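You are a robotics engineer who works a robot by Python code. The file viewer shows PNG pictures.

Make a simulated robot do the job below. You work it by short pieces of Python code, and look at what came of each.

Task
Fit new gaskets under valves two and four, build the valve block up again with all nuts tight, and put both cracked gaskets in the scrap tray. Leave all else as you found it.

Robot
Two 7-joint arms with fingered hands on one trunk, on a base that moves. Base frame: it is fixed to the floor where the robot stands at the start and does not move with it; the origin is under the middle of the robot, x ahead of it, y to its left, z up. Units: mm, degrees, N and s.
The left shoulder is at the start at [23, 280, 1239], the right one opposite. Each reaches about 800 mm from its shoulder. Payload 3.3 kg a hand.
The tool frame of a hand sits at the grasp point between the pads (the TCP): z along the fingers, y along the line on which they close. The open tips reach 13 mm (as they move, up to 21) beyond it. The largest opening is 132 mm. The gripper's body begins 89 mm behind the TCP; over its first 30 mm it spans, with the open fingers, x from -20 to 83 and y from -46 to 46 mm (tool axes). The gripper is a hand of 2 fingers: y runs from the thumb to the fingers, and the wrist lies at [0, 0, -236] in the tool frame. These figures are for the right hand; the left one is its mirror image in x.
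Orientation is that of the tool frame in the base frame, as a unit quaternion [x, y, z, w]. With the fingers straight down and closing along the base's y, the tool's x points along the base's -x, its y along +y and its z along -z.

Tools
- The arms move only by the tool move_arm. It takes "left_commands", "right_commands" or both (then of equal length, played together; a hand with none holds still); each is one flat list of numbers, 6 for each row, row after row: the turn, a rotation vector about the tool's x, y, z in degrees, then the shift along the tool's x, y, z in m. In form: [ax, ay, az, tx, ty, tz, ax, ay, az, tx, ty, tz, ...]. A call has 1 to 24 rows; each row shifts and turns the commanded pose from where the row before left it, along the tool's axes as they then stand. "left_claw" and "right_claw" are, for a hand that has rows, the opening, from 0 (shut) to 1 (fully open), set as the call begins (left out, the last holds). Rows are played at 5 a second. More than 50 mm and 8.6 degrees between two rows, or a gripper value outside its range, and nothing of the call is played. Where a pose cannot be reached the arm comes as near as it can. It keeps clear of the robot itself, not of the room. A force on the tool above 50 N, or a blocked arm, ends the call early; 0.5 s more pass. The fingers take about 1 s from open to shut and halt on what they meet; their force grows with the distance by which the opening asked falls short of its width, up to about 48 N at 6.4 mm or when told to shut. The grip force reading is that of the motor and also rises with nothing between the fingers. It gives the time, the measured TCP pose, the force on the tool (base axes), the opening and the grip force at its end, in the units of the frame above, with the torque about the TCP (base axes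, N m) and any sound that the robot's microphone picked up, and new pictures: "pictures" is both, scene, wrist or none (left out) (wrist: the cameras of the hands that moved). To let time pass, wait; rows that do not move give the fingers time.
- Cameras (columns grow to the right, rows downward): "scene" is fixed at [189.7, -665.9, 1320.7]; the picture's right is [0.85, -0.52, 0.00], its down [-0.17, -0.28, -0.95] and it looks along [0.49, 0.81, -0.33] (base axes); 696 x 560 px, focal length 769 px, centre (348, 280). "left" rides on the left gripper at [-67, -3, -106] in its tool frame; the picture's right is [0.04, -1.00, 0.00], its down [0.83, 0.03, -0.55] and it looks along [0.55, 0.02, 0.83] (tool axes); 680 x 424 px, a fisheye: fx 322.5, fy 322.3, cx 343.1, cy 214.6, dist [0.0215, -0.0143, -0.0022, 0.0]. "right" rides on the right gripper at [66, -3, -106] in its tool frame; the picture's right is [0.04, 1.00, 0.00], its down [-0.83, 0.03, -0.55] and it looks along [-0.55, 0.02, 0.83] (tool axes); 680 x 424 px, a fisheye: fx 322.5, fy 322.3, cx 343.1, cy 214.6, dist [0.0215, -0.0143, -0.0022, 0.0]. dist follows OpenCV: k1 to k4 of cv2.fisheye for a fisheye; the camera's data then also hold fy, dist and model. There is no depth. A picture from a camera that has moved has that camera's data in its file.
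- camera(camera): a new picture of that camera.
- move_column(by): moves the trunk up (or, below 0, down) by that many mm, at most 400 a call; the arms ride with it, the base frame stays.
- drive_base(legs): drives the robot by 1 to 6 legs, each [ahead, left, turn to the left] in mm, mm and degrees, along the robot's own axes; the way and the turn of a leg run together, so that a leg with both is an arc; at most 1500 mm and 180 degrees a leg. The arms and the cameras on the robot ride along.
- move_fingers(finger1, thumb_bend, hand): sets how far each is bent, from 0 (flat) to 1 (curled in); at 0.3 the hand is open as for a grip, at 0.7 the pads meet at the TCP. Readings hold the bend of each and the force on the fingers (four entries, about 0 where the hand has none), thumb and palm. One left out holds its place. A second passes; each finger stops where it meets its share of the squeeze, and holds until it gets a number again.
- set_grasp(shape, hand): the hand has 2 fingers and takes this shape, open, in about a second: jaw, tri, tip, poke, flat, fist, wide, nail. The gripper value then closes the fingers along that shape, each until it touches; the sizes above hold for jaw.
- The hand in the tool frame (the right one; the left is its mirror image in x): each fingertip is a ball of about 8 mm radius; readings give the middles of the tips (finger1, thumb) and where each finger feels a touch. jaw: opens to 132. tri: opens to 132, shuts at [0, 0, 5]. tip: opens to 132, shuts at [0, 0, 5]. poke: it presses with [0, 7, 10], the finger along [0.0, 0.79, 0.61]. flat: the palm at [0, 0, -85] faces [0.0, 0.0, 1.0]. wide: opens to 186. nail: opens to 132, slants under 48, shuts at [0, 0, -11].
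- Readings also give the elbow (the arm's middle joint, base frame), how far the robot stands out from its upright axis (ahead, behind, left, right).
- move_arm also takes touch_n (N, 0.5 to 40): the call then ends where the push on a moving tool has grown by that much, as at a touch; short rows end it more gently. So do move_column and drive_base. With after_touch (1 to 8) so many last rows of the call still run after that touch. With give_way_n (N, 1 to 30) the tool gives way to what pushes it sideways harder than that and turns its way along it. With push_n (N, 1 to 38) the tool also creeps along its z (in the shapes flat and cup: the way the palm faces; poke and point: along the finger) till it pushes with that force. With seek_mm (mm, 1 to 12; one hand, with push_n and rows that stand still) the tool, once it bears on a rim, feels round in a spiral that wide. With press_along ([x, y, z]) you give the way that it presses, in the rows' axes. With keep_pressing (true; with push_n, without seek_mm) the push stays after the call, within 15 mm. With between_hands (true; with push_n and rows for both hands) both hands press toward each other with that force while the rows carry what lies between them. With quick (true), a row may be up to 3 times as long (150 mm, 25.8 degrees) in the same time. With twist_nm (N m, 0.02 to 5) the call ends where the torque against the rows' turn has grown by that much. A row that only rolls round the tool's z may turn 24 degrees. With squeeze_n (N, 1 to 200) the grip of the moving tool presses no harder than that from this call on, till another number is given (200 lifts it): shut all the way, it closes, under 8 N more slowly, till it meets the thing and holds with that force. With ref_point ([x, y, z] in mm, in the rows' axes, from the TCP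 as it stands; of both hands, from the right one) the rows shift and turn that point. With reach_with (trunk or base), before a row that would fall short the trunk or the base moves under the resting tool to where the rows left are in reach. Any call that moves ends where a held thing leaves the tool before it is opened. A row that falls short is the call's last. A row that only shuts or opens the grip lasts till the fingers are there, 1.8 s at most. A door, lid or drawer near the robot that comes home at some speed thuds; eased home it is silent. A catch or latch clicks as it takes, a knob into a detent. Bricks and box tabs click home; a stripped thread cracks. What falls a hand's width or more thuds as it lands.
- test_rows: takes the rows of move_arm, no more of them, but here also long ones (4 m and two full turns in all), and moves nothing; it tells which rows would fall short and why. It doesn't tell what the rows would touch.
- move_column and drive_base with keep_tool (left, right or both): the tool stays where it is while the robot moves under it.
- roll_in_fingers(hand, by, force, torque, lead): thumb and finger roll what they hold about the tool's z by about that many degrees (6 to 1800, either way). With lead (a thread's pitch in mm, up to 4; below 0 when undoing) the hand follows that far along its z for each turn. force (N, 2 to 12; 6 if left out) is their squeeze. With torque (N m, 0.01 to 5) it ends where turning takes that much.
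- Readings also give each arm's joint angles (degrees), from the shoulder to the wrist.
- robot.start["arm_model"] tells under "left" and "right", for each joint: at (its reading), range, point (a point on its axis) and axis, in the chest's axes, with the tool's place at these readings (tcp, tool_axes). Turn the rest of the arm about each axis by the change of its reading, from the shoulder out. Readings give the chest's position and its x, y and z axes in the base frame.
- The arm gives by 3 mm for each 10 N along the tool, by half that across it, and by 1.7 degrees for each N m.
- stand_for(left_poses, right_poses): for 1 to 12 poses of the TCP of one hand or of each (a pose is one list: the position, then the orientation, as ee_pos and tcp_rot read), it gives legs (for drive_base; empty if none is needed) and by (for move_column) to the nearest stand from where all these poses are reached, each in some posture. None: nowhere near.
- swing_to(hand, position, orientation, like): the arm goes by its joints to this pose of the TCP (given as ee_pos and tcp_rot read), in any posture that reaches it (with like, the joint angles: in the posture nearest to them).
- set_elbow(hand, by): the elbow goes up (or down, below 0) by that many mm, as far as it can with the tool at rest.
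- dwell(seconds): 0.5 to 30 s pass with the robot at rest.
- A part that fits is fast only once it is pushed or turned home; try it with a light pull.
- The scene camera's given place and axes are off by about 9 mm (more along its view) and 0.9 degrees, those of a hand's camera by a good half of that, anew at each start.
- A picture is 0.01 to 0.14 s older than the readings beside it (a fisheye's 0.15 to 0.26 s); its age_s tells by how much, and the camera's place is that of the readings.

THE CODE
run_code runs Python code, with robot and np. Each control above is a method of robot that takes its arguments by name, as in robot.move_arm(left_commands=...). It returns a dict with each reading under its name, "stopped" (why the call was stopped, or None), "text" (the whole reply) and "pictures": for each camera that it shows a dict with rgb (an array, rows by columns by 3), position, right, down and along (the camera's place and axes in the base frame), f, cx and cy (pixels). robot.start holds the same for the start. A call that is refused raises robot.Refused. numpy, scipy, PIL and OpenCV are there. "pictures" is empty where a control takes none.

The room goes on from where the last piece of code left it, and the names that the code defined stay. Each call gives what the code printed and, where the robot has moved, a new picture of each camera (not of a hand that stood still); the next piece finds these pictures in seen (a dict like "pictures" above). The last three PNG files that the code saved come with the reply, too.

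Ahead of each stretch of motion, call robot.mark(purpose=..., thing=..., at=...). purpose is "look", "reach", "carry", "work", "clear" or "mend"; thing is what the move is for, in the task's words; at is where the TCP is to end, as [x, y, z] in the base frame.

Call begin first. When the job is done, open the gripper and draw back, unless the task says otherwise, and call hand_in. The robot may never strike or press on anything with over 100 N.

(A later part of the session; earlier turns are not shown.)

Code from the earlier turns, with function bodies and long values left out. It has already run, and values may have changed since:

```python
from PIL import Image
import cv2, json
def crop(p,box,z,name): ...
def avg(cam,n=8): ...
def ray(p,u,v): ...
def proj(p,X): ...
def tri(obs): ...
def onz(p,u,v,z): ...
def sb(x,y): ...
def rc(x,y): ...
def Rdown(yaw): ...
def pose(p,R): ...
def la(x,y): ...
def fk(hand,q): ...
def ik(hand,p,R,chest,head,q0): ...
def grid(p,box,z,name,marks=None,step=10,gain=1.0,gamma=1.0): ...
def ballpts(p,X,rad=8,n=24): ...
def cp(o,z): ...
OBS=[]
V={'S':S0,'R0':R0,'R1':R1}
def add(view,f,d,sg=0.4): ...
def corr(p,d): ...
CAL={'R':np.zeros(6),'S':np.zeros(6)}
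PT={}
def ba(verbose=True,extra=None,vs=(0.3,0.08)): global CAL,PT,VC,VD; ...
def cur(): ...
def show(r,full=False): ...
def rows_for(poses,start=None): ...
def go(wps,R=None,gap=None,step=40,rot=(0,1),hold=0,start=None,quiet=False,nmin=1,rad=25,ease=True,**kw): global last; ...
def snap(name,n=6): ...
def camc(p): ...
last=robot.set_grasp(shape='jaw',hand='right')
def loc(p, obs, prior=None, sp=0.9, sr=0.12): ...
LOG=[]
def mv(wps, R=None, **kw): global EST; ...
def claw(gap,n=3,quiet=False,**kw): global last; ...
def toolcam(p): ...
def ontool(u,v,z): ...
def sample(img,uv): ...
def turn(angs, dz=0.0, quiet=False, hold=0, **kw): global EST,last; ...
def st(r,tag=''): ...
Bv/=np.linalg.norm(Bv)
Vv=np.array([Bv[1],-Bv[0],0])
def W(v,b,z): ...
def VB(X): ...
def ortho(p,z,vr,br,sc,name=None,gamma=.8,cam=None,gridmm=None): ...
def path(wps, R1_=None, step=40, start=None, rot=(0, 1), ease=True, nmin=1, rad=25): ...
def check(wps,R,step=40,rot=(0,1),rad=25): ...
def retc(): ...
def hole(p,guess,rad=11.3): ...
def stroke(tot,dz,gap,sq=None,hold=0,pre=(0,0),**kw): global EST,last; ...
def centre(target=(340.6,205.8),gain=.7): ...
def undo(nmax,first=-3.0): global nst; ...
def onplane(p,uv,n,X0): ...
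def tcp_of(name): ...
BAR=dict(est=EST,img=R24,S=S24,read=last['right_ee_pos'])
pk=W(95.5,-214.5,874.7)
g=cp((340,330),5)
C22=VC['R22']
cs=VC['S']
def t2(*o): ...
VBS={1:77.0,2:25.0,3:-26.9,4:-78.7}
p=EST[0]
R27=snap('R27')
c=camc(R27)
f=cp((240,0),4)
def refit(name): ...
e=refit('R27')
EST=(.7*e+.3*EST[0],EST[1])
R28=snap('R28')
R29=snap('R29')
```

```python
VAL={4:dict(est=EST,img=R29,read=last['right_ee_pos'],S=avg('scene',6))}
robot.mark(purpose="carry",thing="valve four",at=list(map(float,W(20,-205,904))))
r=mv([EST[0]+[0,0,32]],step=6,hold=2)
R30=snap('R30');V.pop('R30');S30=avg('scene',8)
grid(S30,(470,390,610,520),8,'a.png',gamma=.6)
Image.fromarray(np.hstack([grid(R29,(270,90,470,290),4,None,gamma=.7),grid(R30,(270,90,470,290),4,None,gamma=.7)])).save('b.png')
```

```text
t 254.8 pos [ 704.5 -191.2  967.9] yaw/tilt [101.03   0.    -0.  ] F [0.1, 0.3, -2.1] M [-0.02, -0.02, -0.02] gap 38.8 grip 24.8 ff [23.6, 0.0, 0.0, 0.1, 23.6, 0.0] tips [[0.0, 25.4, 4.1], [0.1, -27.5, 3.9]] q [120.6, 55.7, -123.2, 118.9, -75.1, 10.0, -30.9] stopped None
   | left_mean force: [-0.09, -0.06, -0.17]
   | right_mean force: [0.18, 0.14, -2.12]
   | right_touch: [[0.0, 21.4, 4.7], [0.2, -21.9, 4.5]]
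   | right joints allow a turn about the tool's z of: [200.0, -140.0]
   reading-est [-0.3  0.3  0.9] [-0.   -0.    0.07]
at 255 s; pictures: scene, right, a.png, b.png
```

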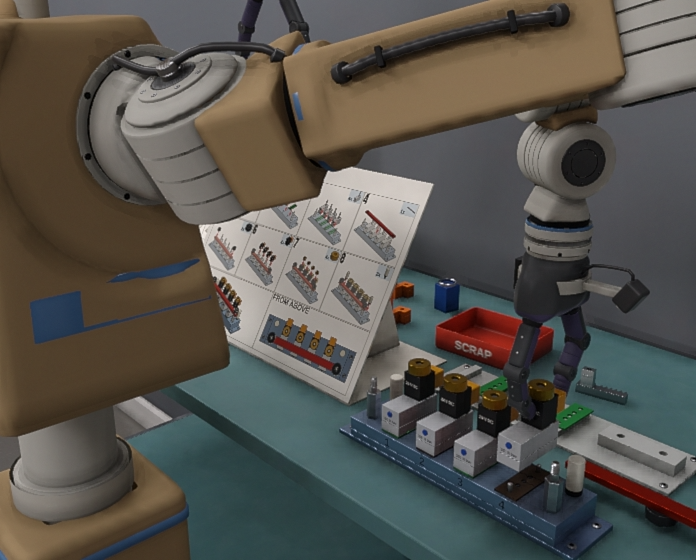

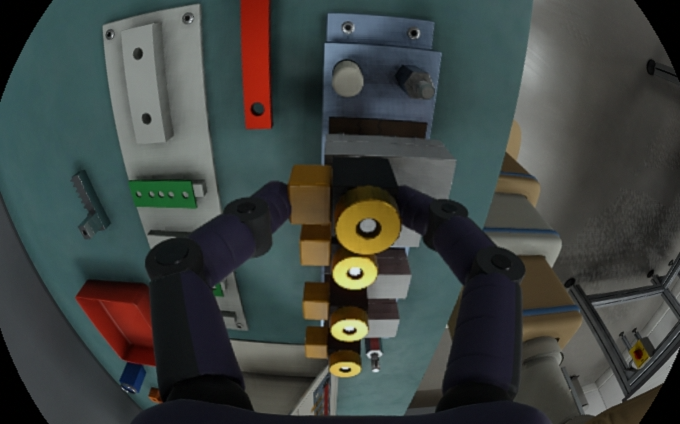

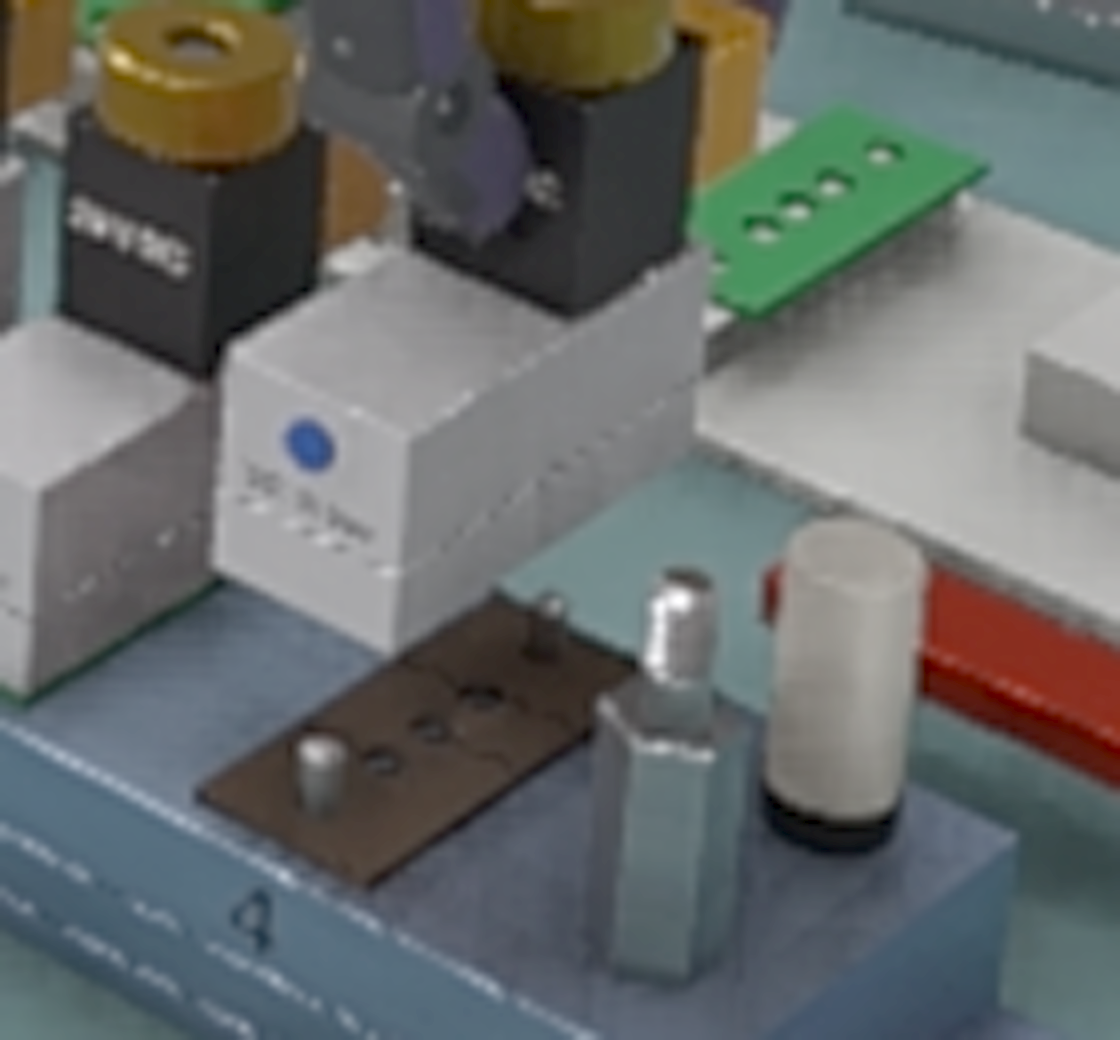

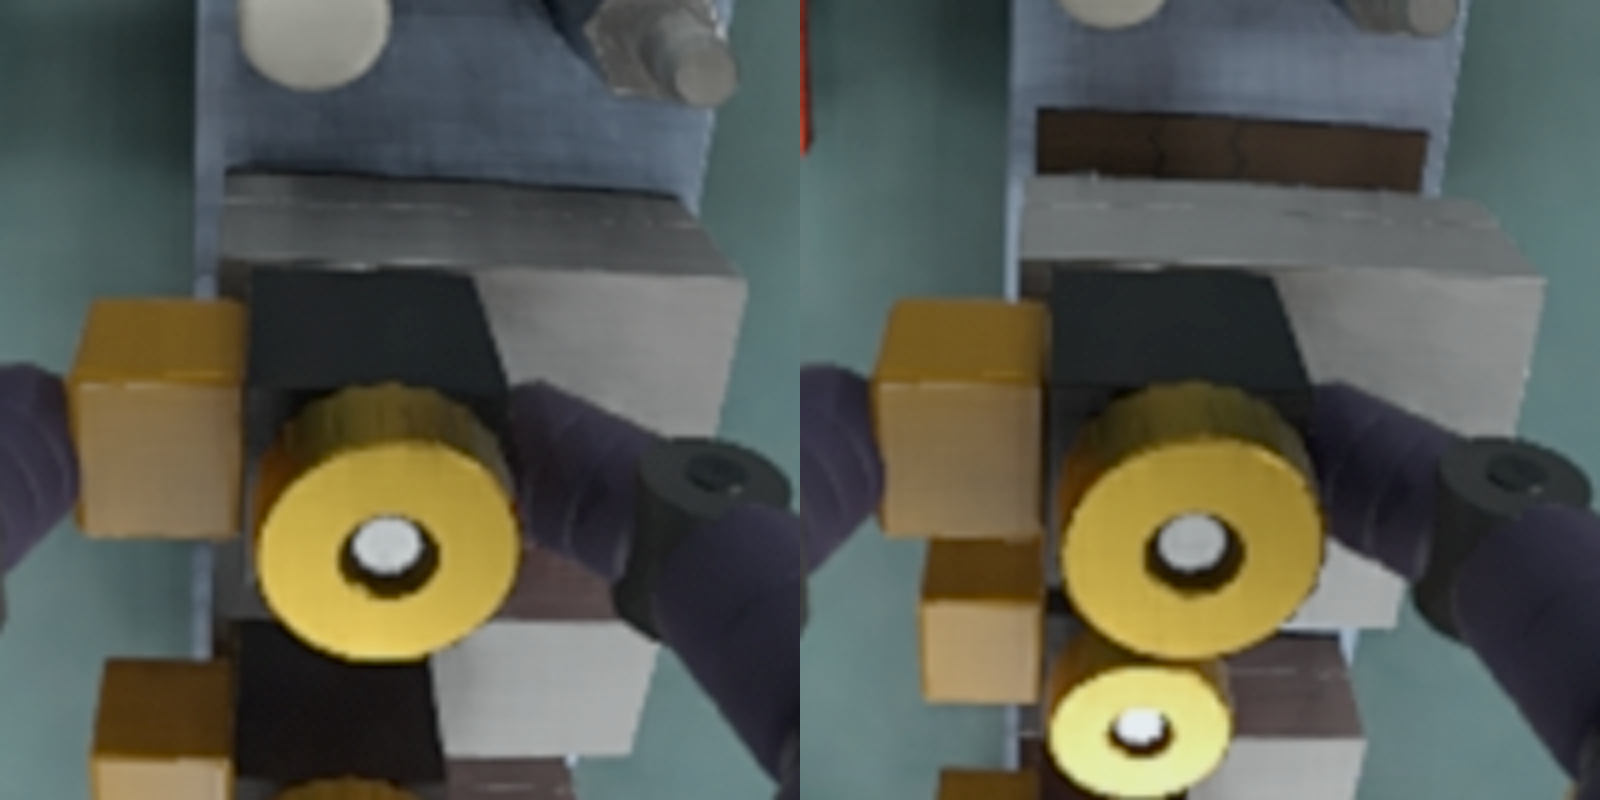

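```python
PB={4:-335,3:-290,2:-245,1:-200}
def park(k,first=True):
    p=EST[0];pk=W(39.2,PB[k],904.3)
    wps=[np.r_[p[:2],1005],pk+[0,0,101],pk+[0,0,7]]
    if not check(wps,None,36,rad=22): return False
    mv(wps,step=36,rad=22,quiet=True)
    r=mv([pk],step=3.5,hold=3,quiet=True);print('down',r['right_ee_pos'],pk.round(1),r['right_mean force'],r['stopped'])
    return True
park(4)
R31=avg('right',4)
Image.fromarray(np.hstack([grid(R29,(270,90,470,290),4,None,gamma=.7),grid(R31,(270,90,470,290),4,None,gamma=.7)])).save('b.png')
```

```text
every row is in reach
down [753.6, -442.6, 903.9] [ 753.6 -443.3  904.3] [0.2, 0.18, -1.25] None
at 259 s; pictures: scene, right, b.png
```

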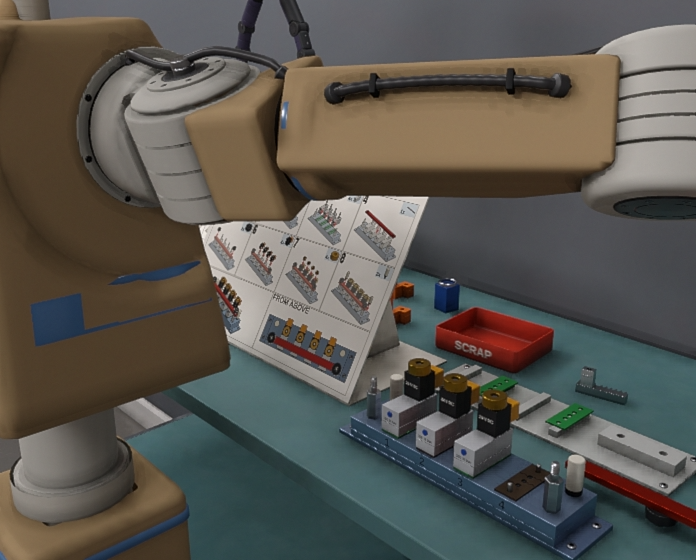

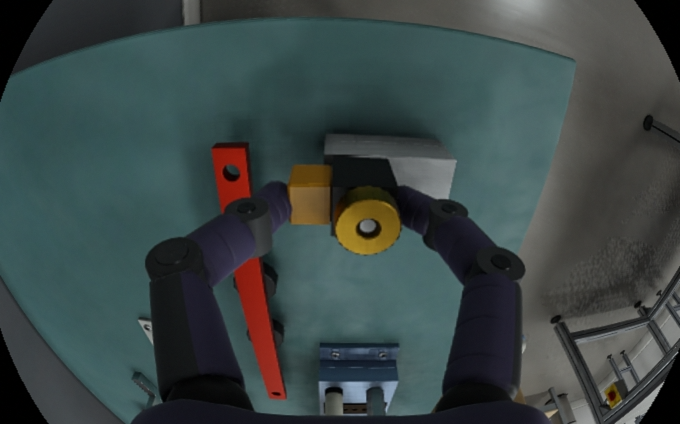

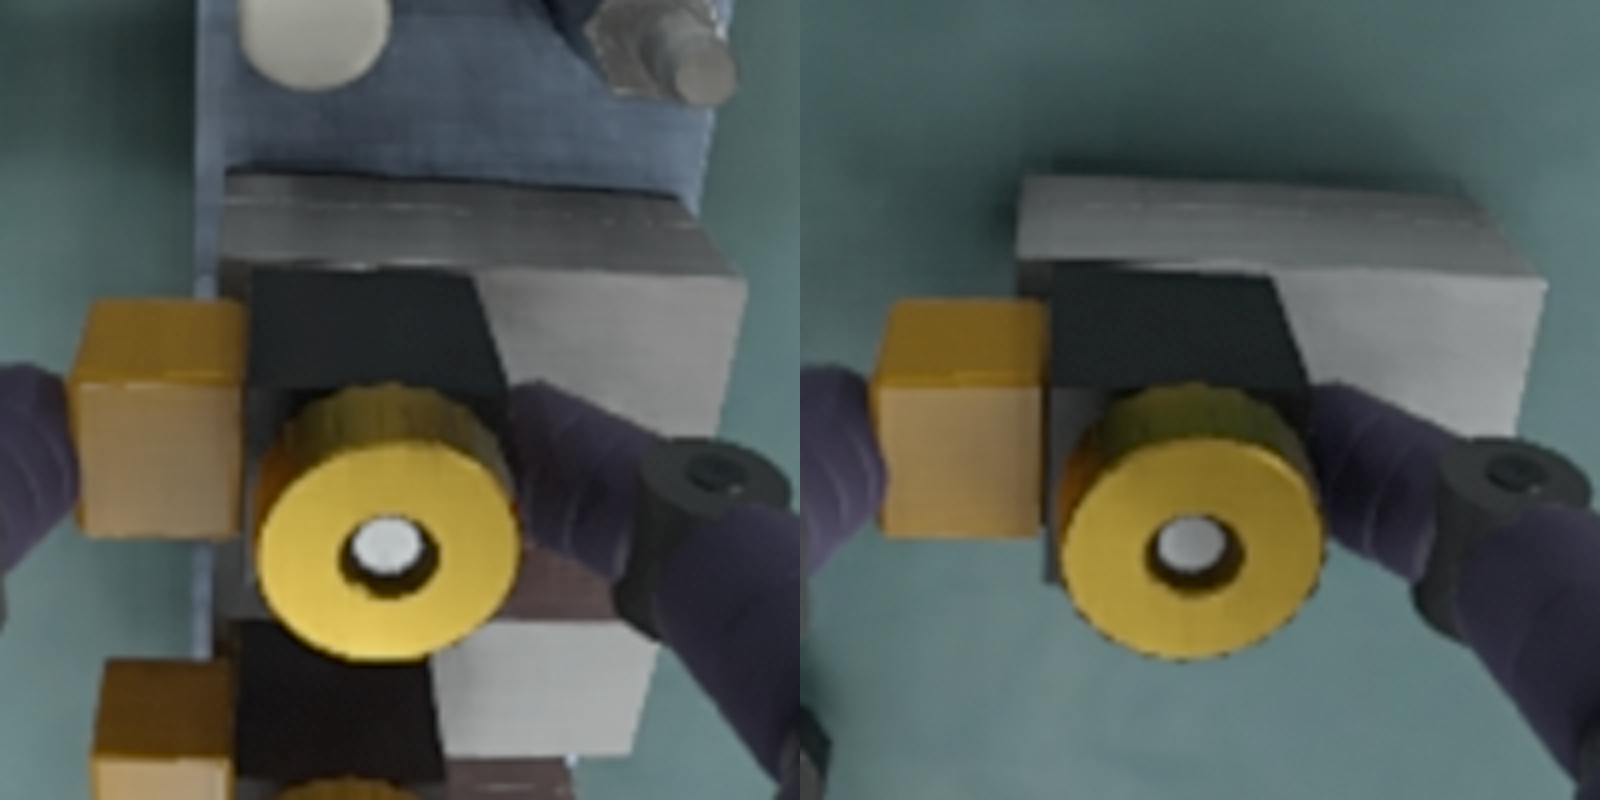

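```python
def patch(p,cam,X,rho,sc=4):
    a=np.arange(-rho,rho+1e-6,1/sc);G=X+a[:,None,None]*Vv+a[None,:,None]*Bv;uv=proj(cam,G).astype(np.float32)
    ok=(uv[...,0].min()>1 and uv[...,0].max()<678 and uv[...,1].min()>1 and uv[...,1].max()<422)
    return cv2.remap(p['rgb'].astype(np.float32),uv[...,0],uv[...,1],cv2.INTER_CUBIC,borderMode=cv2.BORDER_REPLICATE),ok
RHO={'b':10.5,'s':5,'g':4.5,'p':5,'h':6,'m':5,'d':4.5,'n':9}
def match(p,key,cam=None,sr=4,rho=None,refs=None):
    cam=cam or camc(p);X=PT[key];rho=rho or (8 if key.startswith('sil') else RHO[key[0]]);d=X-cam['position'];best=None
    cand=[(o[0],o[2],o[3]) for o in OBS if o[1]==key and o[0] in VC and o[0]!='S' and V[o[0]] is not p and (refs is None or o[0] in refs)]
    def cost(c):
        e=X-VC[c[0]]['position'];return np.degrees(np.arccos(np.clip(e@d/np.linalg.norm(e)/np.linalg.norm(d),-1,1)))+np.linalg.norm(e)/25
    I,ok=patch(p,cam,X,rho+sr)
    if not patch(p,cam,X,rho)[1]: return None
    for c in sorted(cand,key=cost)[:2]:
        T,ok=patch(V[c[0]],VC[c[0]],onz(VC[c[0]],c[1],c[2],X[2]),rho)
        if not ok: continue
        m=cv2.matchTemplate(I,T,cv2.TM_CCOEFF_NORMED);i,j=np.unravel_index(m.argmax(),m.shape)
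        if not(0<i<m.shape[0]-1 and 0<j<m.shape[1]-1): continue
        di=.5*(m[i-1,j]-m[i+1,j])/(m[i-1,j]-2*m[i,j]+m[i+1,j]);dj=.5*(m[i,j-1]-m[i,j+1])/(m[i,j-1]-2*m[i,j]+m[i,j+1])
        sh=np.array([i+di,j+dj])/4-sr
        if best is None or m[i,j]>best[1]+.03: best=(proj(cam,X+sh[0]*Vv+sh[1]*Bv),float(m[i,j]),sh,c[0])
    return best
def auto(p,keys,thr=.8,prior=1.0,quiet=False):
    ob=[]
    for k in keys:
        b=match(p,k)
        if b is not None:
            if not quiet: print('  ',k,b[0].round(1),round(b[1],2),b[2].round(1),b[3])
            if b[1]>thr: ob.append((k,b[0],.5))
    p['ob']=ob
    e=loc(p,ob,prior=(EST[0],prior) if prior else None);print('fit',VB(e).round(1),'est',VB(EST[0]).round(1));return e
VAL[4]['park']=EST;VAL[4]['park_img']=R31
def to_valve(k):
    robot.mark(purpose="reach",thing="valve "+NAMES[k],at=list(map(float,W(39.2,VBS[k],935))))
    claw(54,n=1,quiet=True);p=EST[0]
    mv([np.r_[p[:2],988],W(39.2,VBS[k],988),W(39.2,VBS[k],968)],step=40,hold=2,rad=30,quiet=True)
NAMES={1:'one',2:'two',3:'three',4:'four'}
to_valve(3)
R32=snap('R32');V.pop('R32')
e=auto(R32,['b1','b2','b3','silR','studR','scrR1','scrR2','gR0','gR1','gR2','gR3','gR4','h1'])
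grid(R32,(290,20,470,220),6,'a.png',[proj(R32['cam'],PT[k]) for k in PT],gamma=.6);
```

```text
b1 [345.9 330. ] 0.81 [ 0.9 -2.3] R22
   b2 [351.9 271.9] 0.49 [ 0.8 -3.2] R1
   b3 [358.4 188.3] 0.83 [ 0.4 -2.9] R27
   gR0 [171.8 135.5] 0.92 [ 0.  -3.2] R22
   gR1 [157. 136.] 0.88 [ 0.  -3.3] R22
   gR2 [146.2 136.9] 0.88 [ 0.3 -3.4] R22
   gR3 [136.5 137.6] 0.97 [ 0.2 -3.6] R22
   gR4 [123.  138.4] 0.96 [ 0.4 -3.5] R22
   h1 [137.   52.1] 0.94 [-1.2 -2.5] R1
offset from reading [-0.53  2.21  0.49 -0.04  0.12 -0.19] res [ 0.5 -1.5 -0.3  1.  -0.1  0.2  0.1  0.4  0.8  0.4  0.7  0.7  1.   0.4 -2.2 -1.1]
fit [ 38.6 -25.8 967.3] est [ 39.2 -26.9 968. ]
at 263 s; pictures: scene, right, a.png
```

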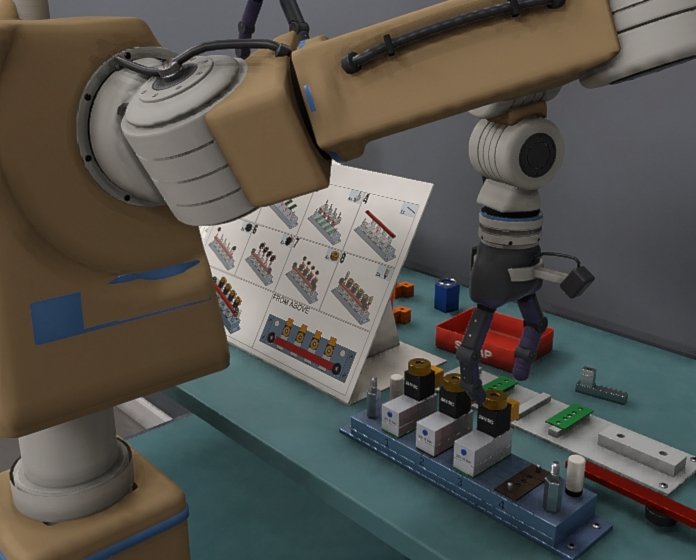

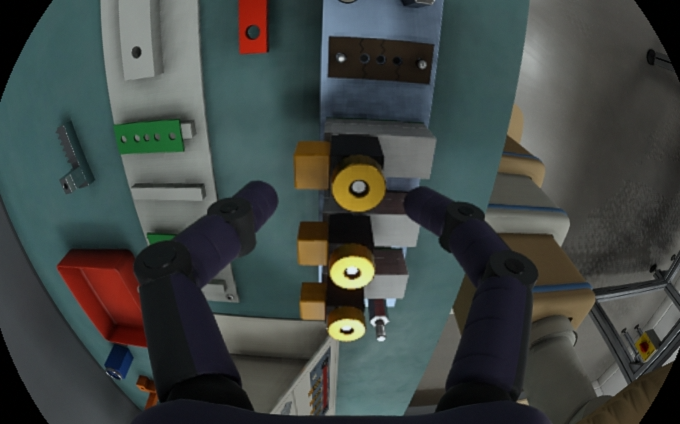

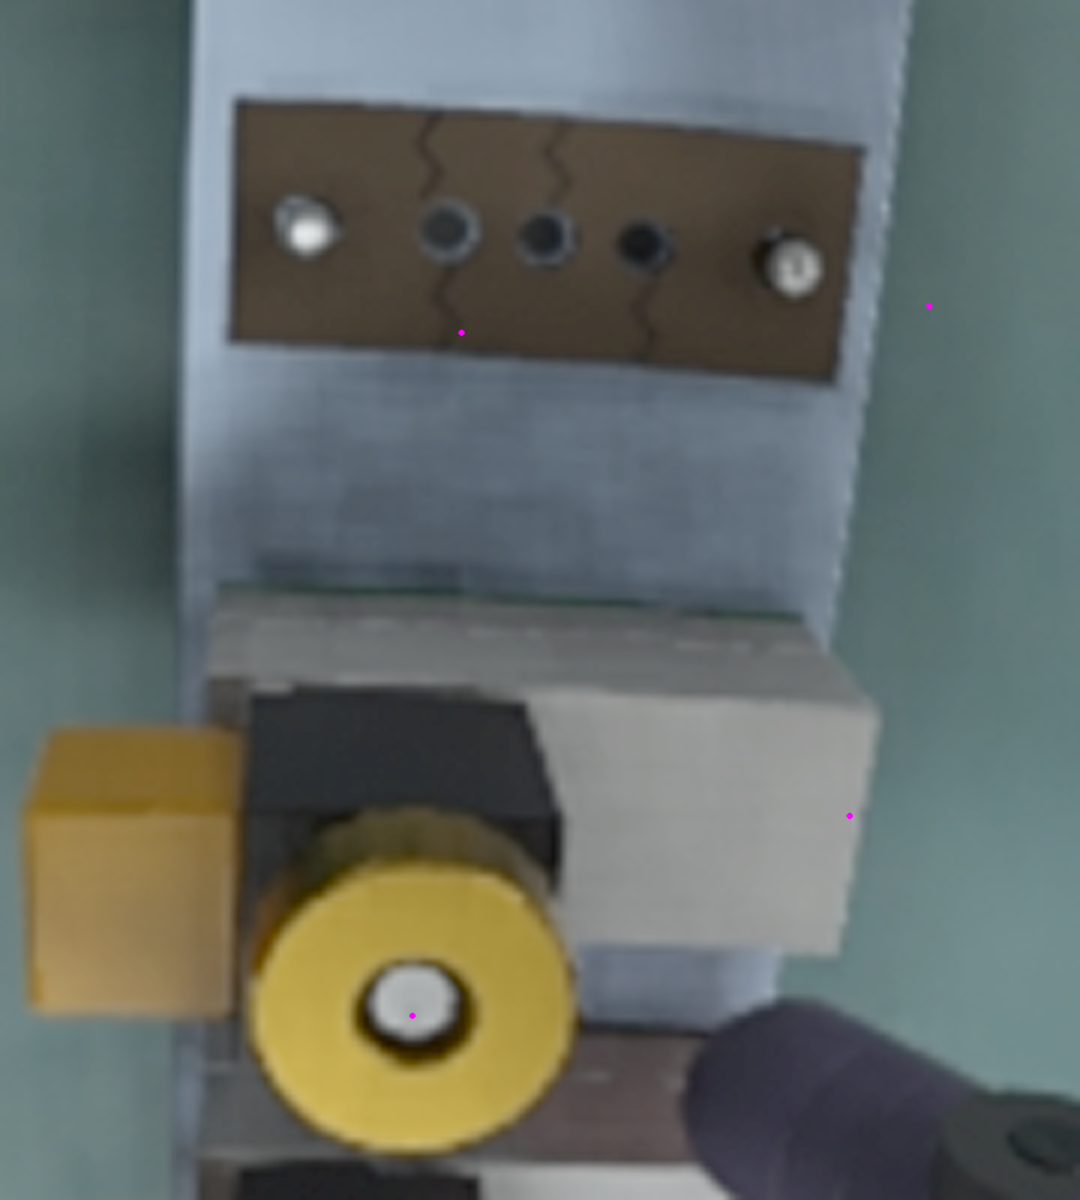

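```python
V['R32']=R32
for k,uv,sg in R32['ob']: OBS.append(('R32',k,uv[0],uv[1],0.5))
add('R32',cp((290,20),6),{'q4r':(447,230),'q4m':(545,237),'q4f':(643,245),'d4r':(308,231),'d4f':(794,268),'c4RR':(235,99),'c4FR':(866,147),'c4FL':(836,385),'c4RL':(229,341)},0.4)
add('S',cp((470,390),8),{'d4f':(321,747),'d4r':(550,603),'c4FL':(196,793),'c4FR':(372,877),'c4RL':(497,590)},0.4)
e=refit('R32')
for k in ['d4f','d4r','c4FL','c4FR','c4RL','b3']: print(k,VB(PT[k]).round(1))
def take_valve(k,e):
    global EST
    EST=(.75*e+.25*EST[0],EST[1])
    mv([W(39.2,VB(PT['b%d'%k])[1],935)],step=12,hold=1,quiet=True)
    r=claw(0,n=2,squeeze_n=25,quiet=True);print('grip',r['right_ee_pos'],r['right_mean force'],r['right_finger_gap'],r.get('right_touch'))
    p=snap('tmp');V.pop('tmp');VAL[k]=dict(est=EST,img=p,read=r['right_ee_pos'],S=avg('scene',6))
    if not 36<r['right_finger_gap']<43: return False
    robot.mark(purpose="carry",thing="valve "+NAMES[k],at=list(map(float,W(39.2,PB[k],904.3))))
    r=mv([EST[0]+[0,0,16]],step=6,quiet=True,ease=False);print('lift',r['right_contact_force'],r['right_finger_gap'],r['stopped'])
    return r['stopped'] is None and r['right_contact_force'][2]>-5
if take_valve(3,e): park(3)
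Image.fromarray(np.hstack([grid(VAL[3]['img'],(270,90,470,290),4,None,gamma=.7),grid(avg('right',3),(270,90,470,290),4,None,gamma=.7)])).save('b.png')
```

```text
CAL [ 0.24  0.42 -8.73  0.52  0.36  0.13] view [ 0.22  1.95  0.89 -0.06  0.06 -0.12] fit [ 38.4 -26.  967.1] est [ 39.2 -26.9 968. ]
d4f [ -7.9 -78.8 890.9]
d4r [ 39.7 -79.  890.4]
c4FL [-16.  -66.2 882. ]
c4FR [-15.9 -91.9 883.1]
c4RL [ 47.1 -66.6 883.2]
b3 [ 29.7 -27.1 953.2]
grip [695.1, -141.4, 934.8] [0.37, -0.17, 0.17] 39.8 [[0.0, 22.3, 4.8], [0.0, -22.0, 4.0]]
lift [0.7, 0.2, -2.4] 39.7 None
every row is in reach
down [745.6, -398.6, 904.0] [ 745.  -399.2  904.3] [-0.19, -0.2, -2.49] None
at 272 s; pictures: scene, right, b.png
```

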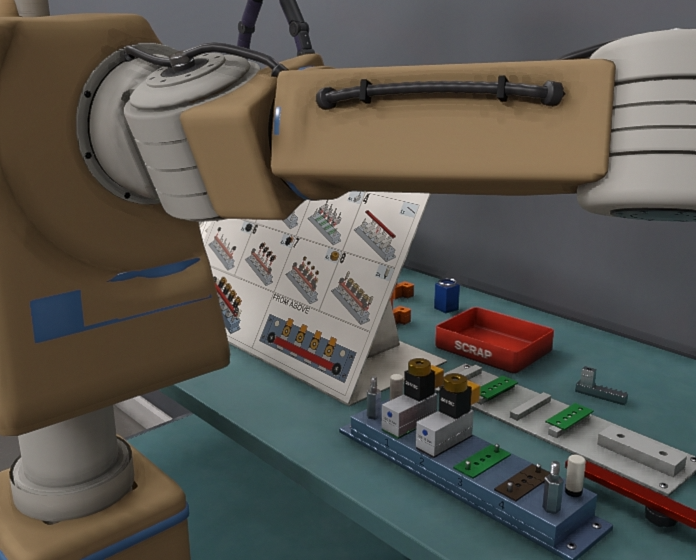

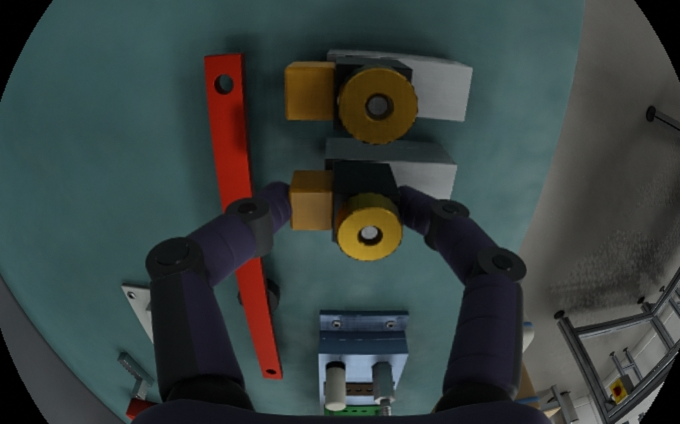

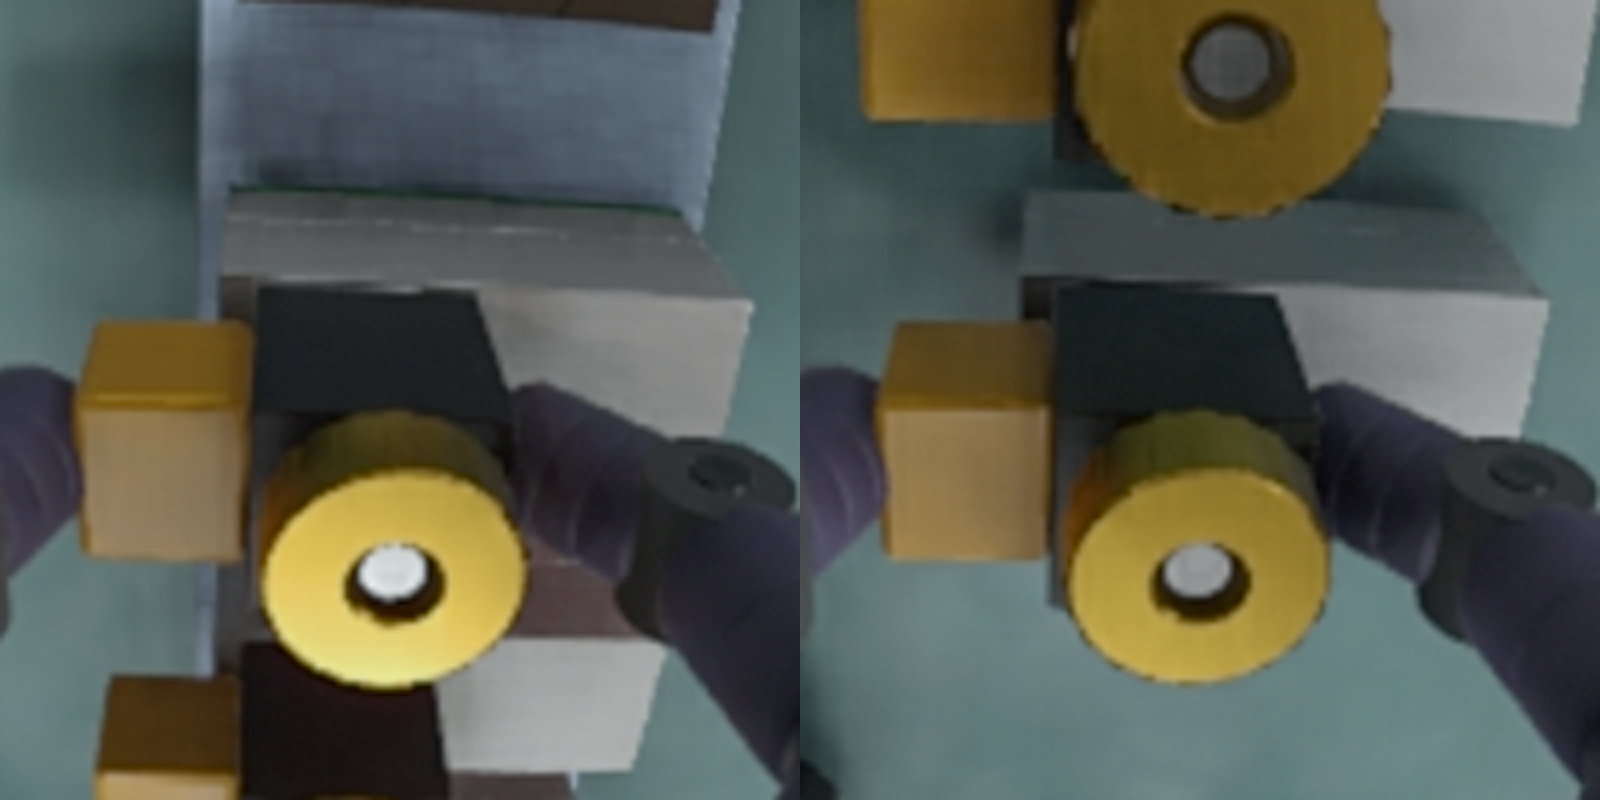

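```python
r=mv([EST[0]-[0,0,1.3]],step=3,hold=2,quiet=True);print(r['right_mean force'])
VAL[3]['park']=EST;VAL[3]['park_img']=avg('right',4)
to_valve(2)
R33=snap('R33');V.pop('R33')
e=auto(R33,['b1','b2','studL','gR0','gR1','gR2','gR3','gR4','gL0','gL1','gL2','gL3','gL4','d4f','d4r'])
grid(R33,(290,0,470,220),5,'a.png',[proj(R33['cam'],PT[k]) for k in PT],gamma=.6);
```

```text
[-0.14, -0.26, -2.02]
   b1 [351.7 271. ] 0.93 [2.3 1.5] R32
   b2 [359.7 185.2] 0.7 [2.4 0.8] R1
   studL [391.1 293.4] 0.9 [1.3 1.5] R22
   gR0 [163.6  66.6] 0.93 [2.7 1. ] R22
   gR1 [148.3  68.6] 0.96 [2.7 1. ] R22
   gR2 [137.1  70.2] 0.95 [2.8 0.6] R32
   gR3 [127.4  72.6] 0.87 [2.4 1.1] R22
   gR4 [113.3  74.8] 0.93 [2.8 0.9] R22
   gL0 [188.9 196.1] 0.96 [2.6 1. ] R22
   gL1 [174.8 196.1] 0.97 [2.6 1.5] R22
   gL2 [164.7 195.7] 0.96 [2.6 1.1] R22
   gL3 [155.2 195.5] 0.98 [2.6 1. ] R22
   gL4 [142.3 195.5] 0.96 [2.6 1.3] R22
offset from reading [-1.32 -1.32 -0.66 -0.05  0.11  0.03] res [ 1.6 -0.  -1.4 -0.1  0.5 -0.4  0.3 -0.3  0.4  0.7 -0.6 -0.5  0.1 -0.2  0.4  0.6 -0.1 -0.4 -0.   0.4 -0.   0.6 -0.3 -0. ]
fit [ 37.5  26.7 968.4] est [ 39.2  25.  968. ]
at 276 s; pictures: scene, right, a.png
```

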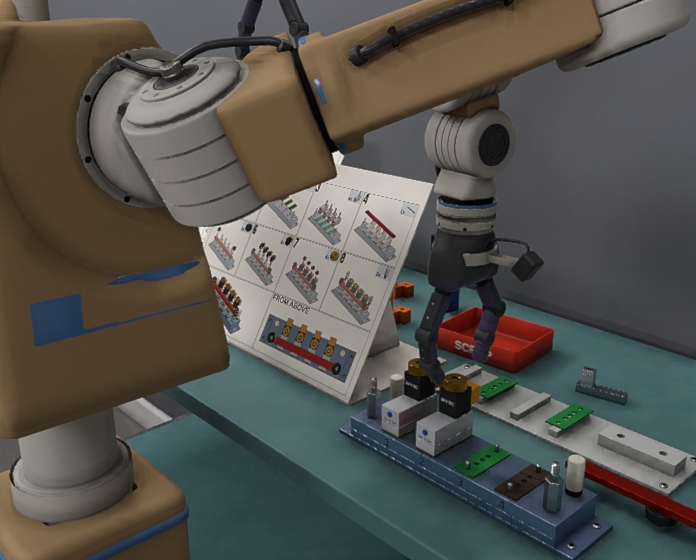

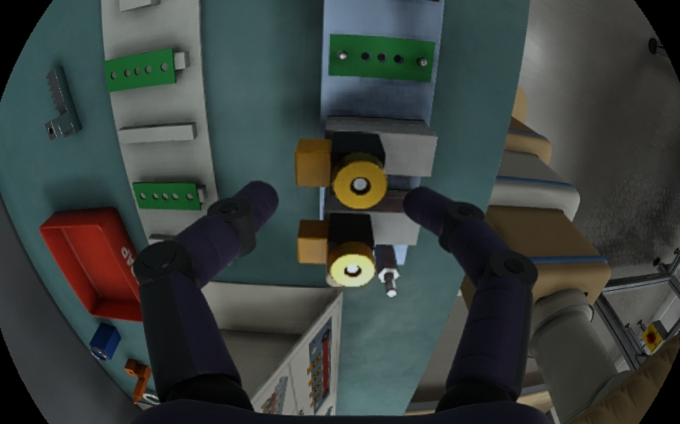

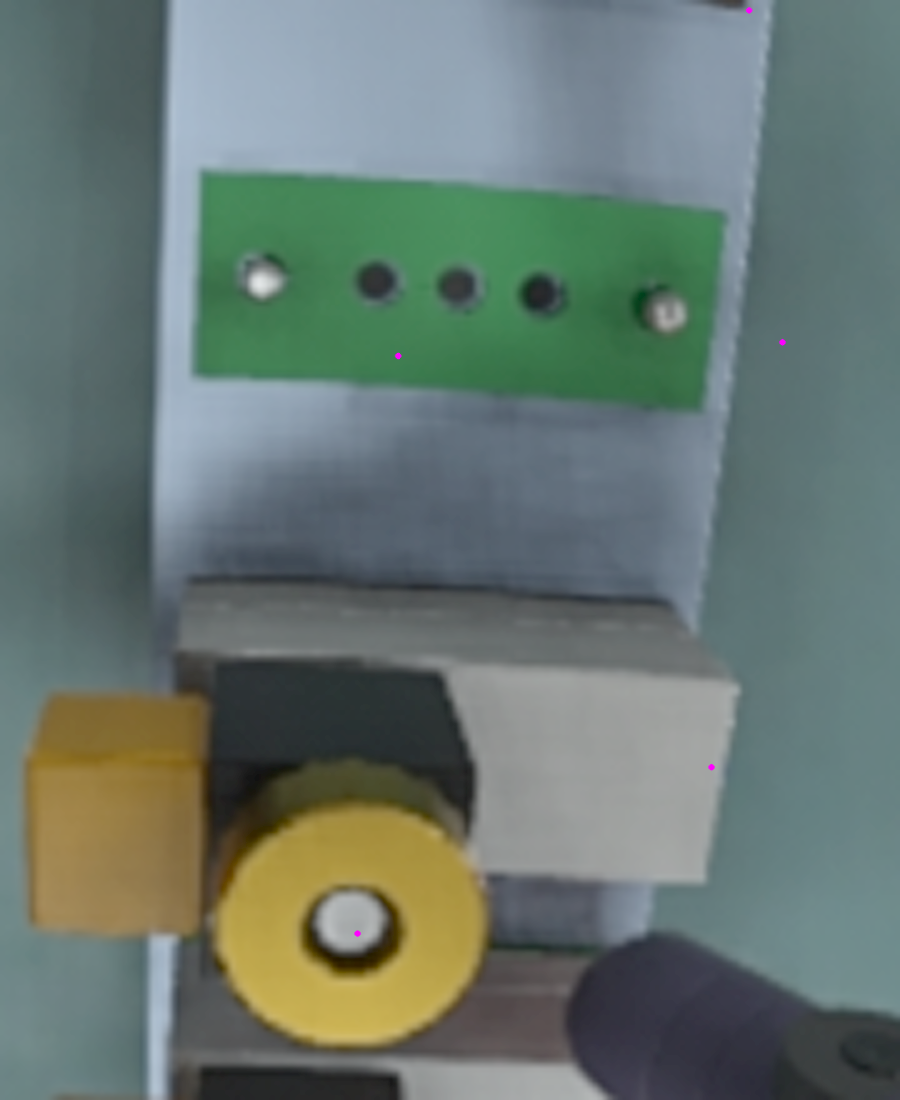

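```python
last=robot.dwell(seconds=1.0)
R34=snap('R34');V.pop('R34')
e=auto(R34,['b1','studL','gR0','gR1','gR2','gR3','gR4','gL0','gL1','gL2','gL3','gL4'],prior=None)
print(VB(last['right_ee_pos']).round(1),last['chest position'],last['robot x, y, heading'])
L=np.array(LOG);print(np.round(L[-14:],1))
```

```text
b1 [351.9 270.2] 0.93 [2.4 0.6] R32
   studL [390.9 292.5] 0.9 [1.7 0.3] R22
   gR0 [164.6  66. ] 0.93 [2.1 0.4] R22
   gR1 [149.   68.1] 0.96 [2.2 0.4] R22
   gR2 [137.9  69.7] 0.92 [2.2 0. ] R32
   gR3 [128.   71.8] 0.9 [2.  0.3] R22
   gR4 [114.3  74.2] 0.85 [2.  0.3] R22
   gL0 [189.3 195.3] 0.96 [ 2.3 -0. ] R22
   gL1 [175.2 195.2] 0.98 [2.2 0.3] R22
   gL2 [165.4 195. ] 0.98 [2.  0.2] R22
   gL3 [155.5 194.6] 0.98 [ 2.2 -0.1] R22
   gL4 [142.8 194.5] 0.98 [2.  0.1] R22
offset from reading [-1.82 -0.73 -0.06 -0.01  0.04 -0.03] res [ 1.2 -0.5 -1.1  0.1  0.  -0.4  0.3 -0.5  0.3  0.4 -0.3 -0.2 -0.3 -0.3  0.5  0.6  0.  -0.1 -0.3  0.1  0.3  0.8 -0.3  0.3]
fit [ 37.2  27.1 969.1] est [ 39.2  25.  968. ]
[ 39.2  27.5 969.2] [317.8, 112.8, 1240.6] [311.6, 111.4, 10.6]
[[ 0.2  0.6  1.4 -0.1  0.1  0.1]
 [-0.4  0.1  1.8 -0.1  0.1 -0.1]
 [ 0.4  0.2  0.  -0.2 -0.   0.1]
 [-2.   0.1  0.4 -0.1  0.1  0.1]
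 [-0.3  0.3  0.9 -0.  -0.   0.1]
 [ 0.4  2.1  0.3 -0.1  0.1 -0.1]
 [-0.   0.7 -0.4 -0.  -0.  -0.1]
 [-0.3 -1.2 -1.2 -0.1  0.1 -0.1]
 [ 0.3 -0.4  0.1 -0.1  0.1  0.1]
 [ 0.1 -0.  -0.3 -0.  -0.   0.1]
 [-0.  -0.9 -0.6 -0.1  0.1  0.1]
 [ 0.6  0.6 -0.3 -0.2 -0.   0.1]
 [-0.8  1.4  1.3 -0.2 -0.   0.1]
 [-0.7  2.7  1.1 -0.1  0.1 -0.1]]
at 277 s; pictures: scene
```

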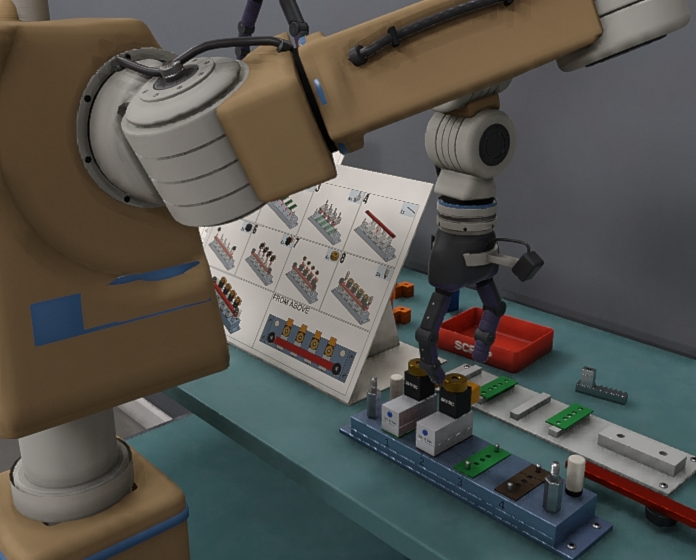

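```python
V['R34']=R34
for k,uv,sg in R34['ob']: OBS.append(('R34',k,uv[0],uv[1],0.5))
def take_valve(k,e,gain=.4):
    global EST
    EST=(gain*e+(1-gain)*EST[0],EST[1])
    mv([W(39.2,VB(PT['b%d'%k])[1],935)],step=12,hold=1,quiet=True)
    r=claw(0,n=2,squeeze_n=25,quiet=True);print('grip',VB(r['right_ee_pos']).round(1),r['right_mean force'],r['right_finger_gap'],r.get('right_touch'))
    p=snap('tmp');V.pop('tmp');VAL[k]=dict(est=EST,img=p,read=r['right_ee_pos'],S=avg('scene',6))
    if not 36<r['right_finger_gap']<43: return False
    robot.mark(purpose="carry",thing="valve "+NAMES[k],at=list(map(float,W(39.2,PB[k],903))))
    r=mv([EST[0]+[0,0,16]],step=6,quiet=True,ease=False);print('lift',r['right_contact_force'],r['right_finger_gap'],r['stopped'])
    return r['stopped'] is None and r['right_contact_force'][2]>-5
def park(k):
    p=EST[0];pk=W(39.2,PB[k],902.6)
    wps=[np.r_[p[:2],1005],pk+[0,0,102],pk+[0,0,8]]
    if not check(wps,None,36,rad=22): return False
    mv(wps,step=36,rad=22,quiet=True)
    r=mv([pk],step=3.5,hold=3,quiet=True);print('down',VB(r['right_ee_pos']).round(1),r['right_mean force'],r['stopped'])
    VAL[k]['park']=EST;VAL[k]['park_img']=avg('right',4)
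    return r['stopped'] is None and r['right_finger_gap']>36
if take_valve(2,e) and park(2):
    to_valve(1)
    R35=snap('R35');V.pop('R35')
    e=auto(R35,['b1','studL','gR0','gR1','gR2','gR3','gR4','gL0','gL1','gL2','gL3','gL4','pl3','pl4'],quiet=True)
    grid(R35,(290,0,470,220),5,'a.png',[proj(R35['cam'],PT[k]) for k in PT],gamma=.6)
Image.fromarray(np.hstack([grid(VAL[2]['img'],(270,90,470,290),4,None,gamma=.7),grid(VAL[2]['park_img'],(270,90,470,290),4,None,gamma=.7)])).save('b.png')
```

```text
grip [ 39.4  25.8 933.8] [-0.04, 0.33, 0.4] 39.4 [[-0.7, 21.4, 5.2], [-0.1, -22.5, 4.6]]
lift [-0.2, 0.1, -2.5] 39.3 None
every row is in reach
down [  39.2 -244.9  902.2] [-0.02, 0.1, -2.13] None
offset from reading [-1.47  0.6   0.52 -0.04  0.11 -0.06] res [-0.6  0.  -1.1 -1.   0.1  0.   0.4  0.6 -0.3  0.5  0.5 -0.1  0.6 -0.   1.1  0.3]
fit [ 40.2  77.9 967.3] est [ 39.2  77.  968. ]
at 289 s; pictures: scene, right, a.png, b.png
```

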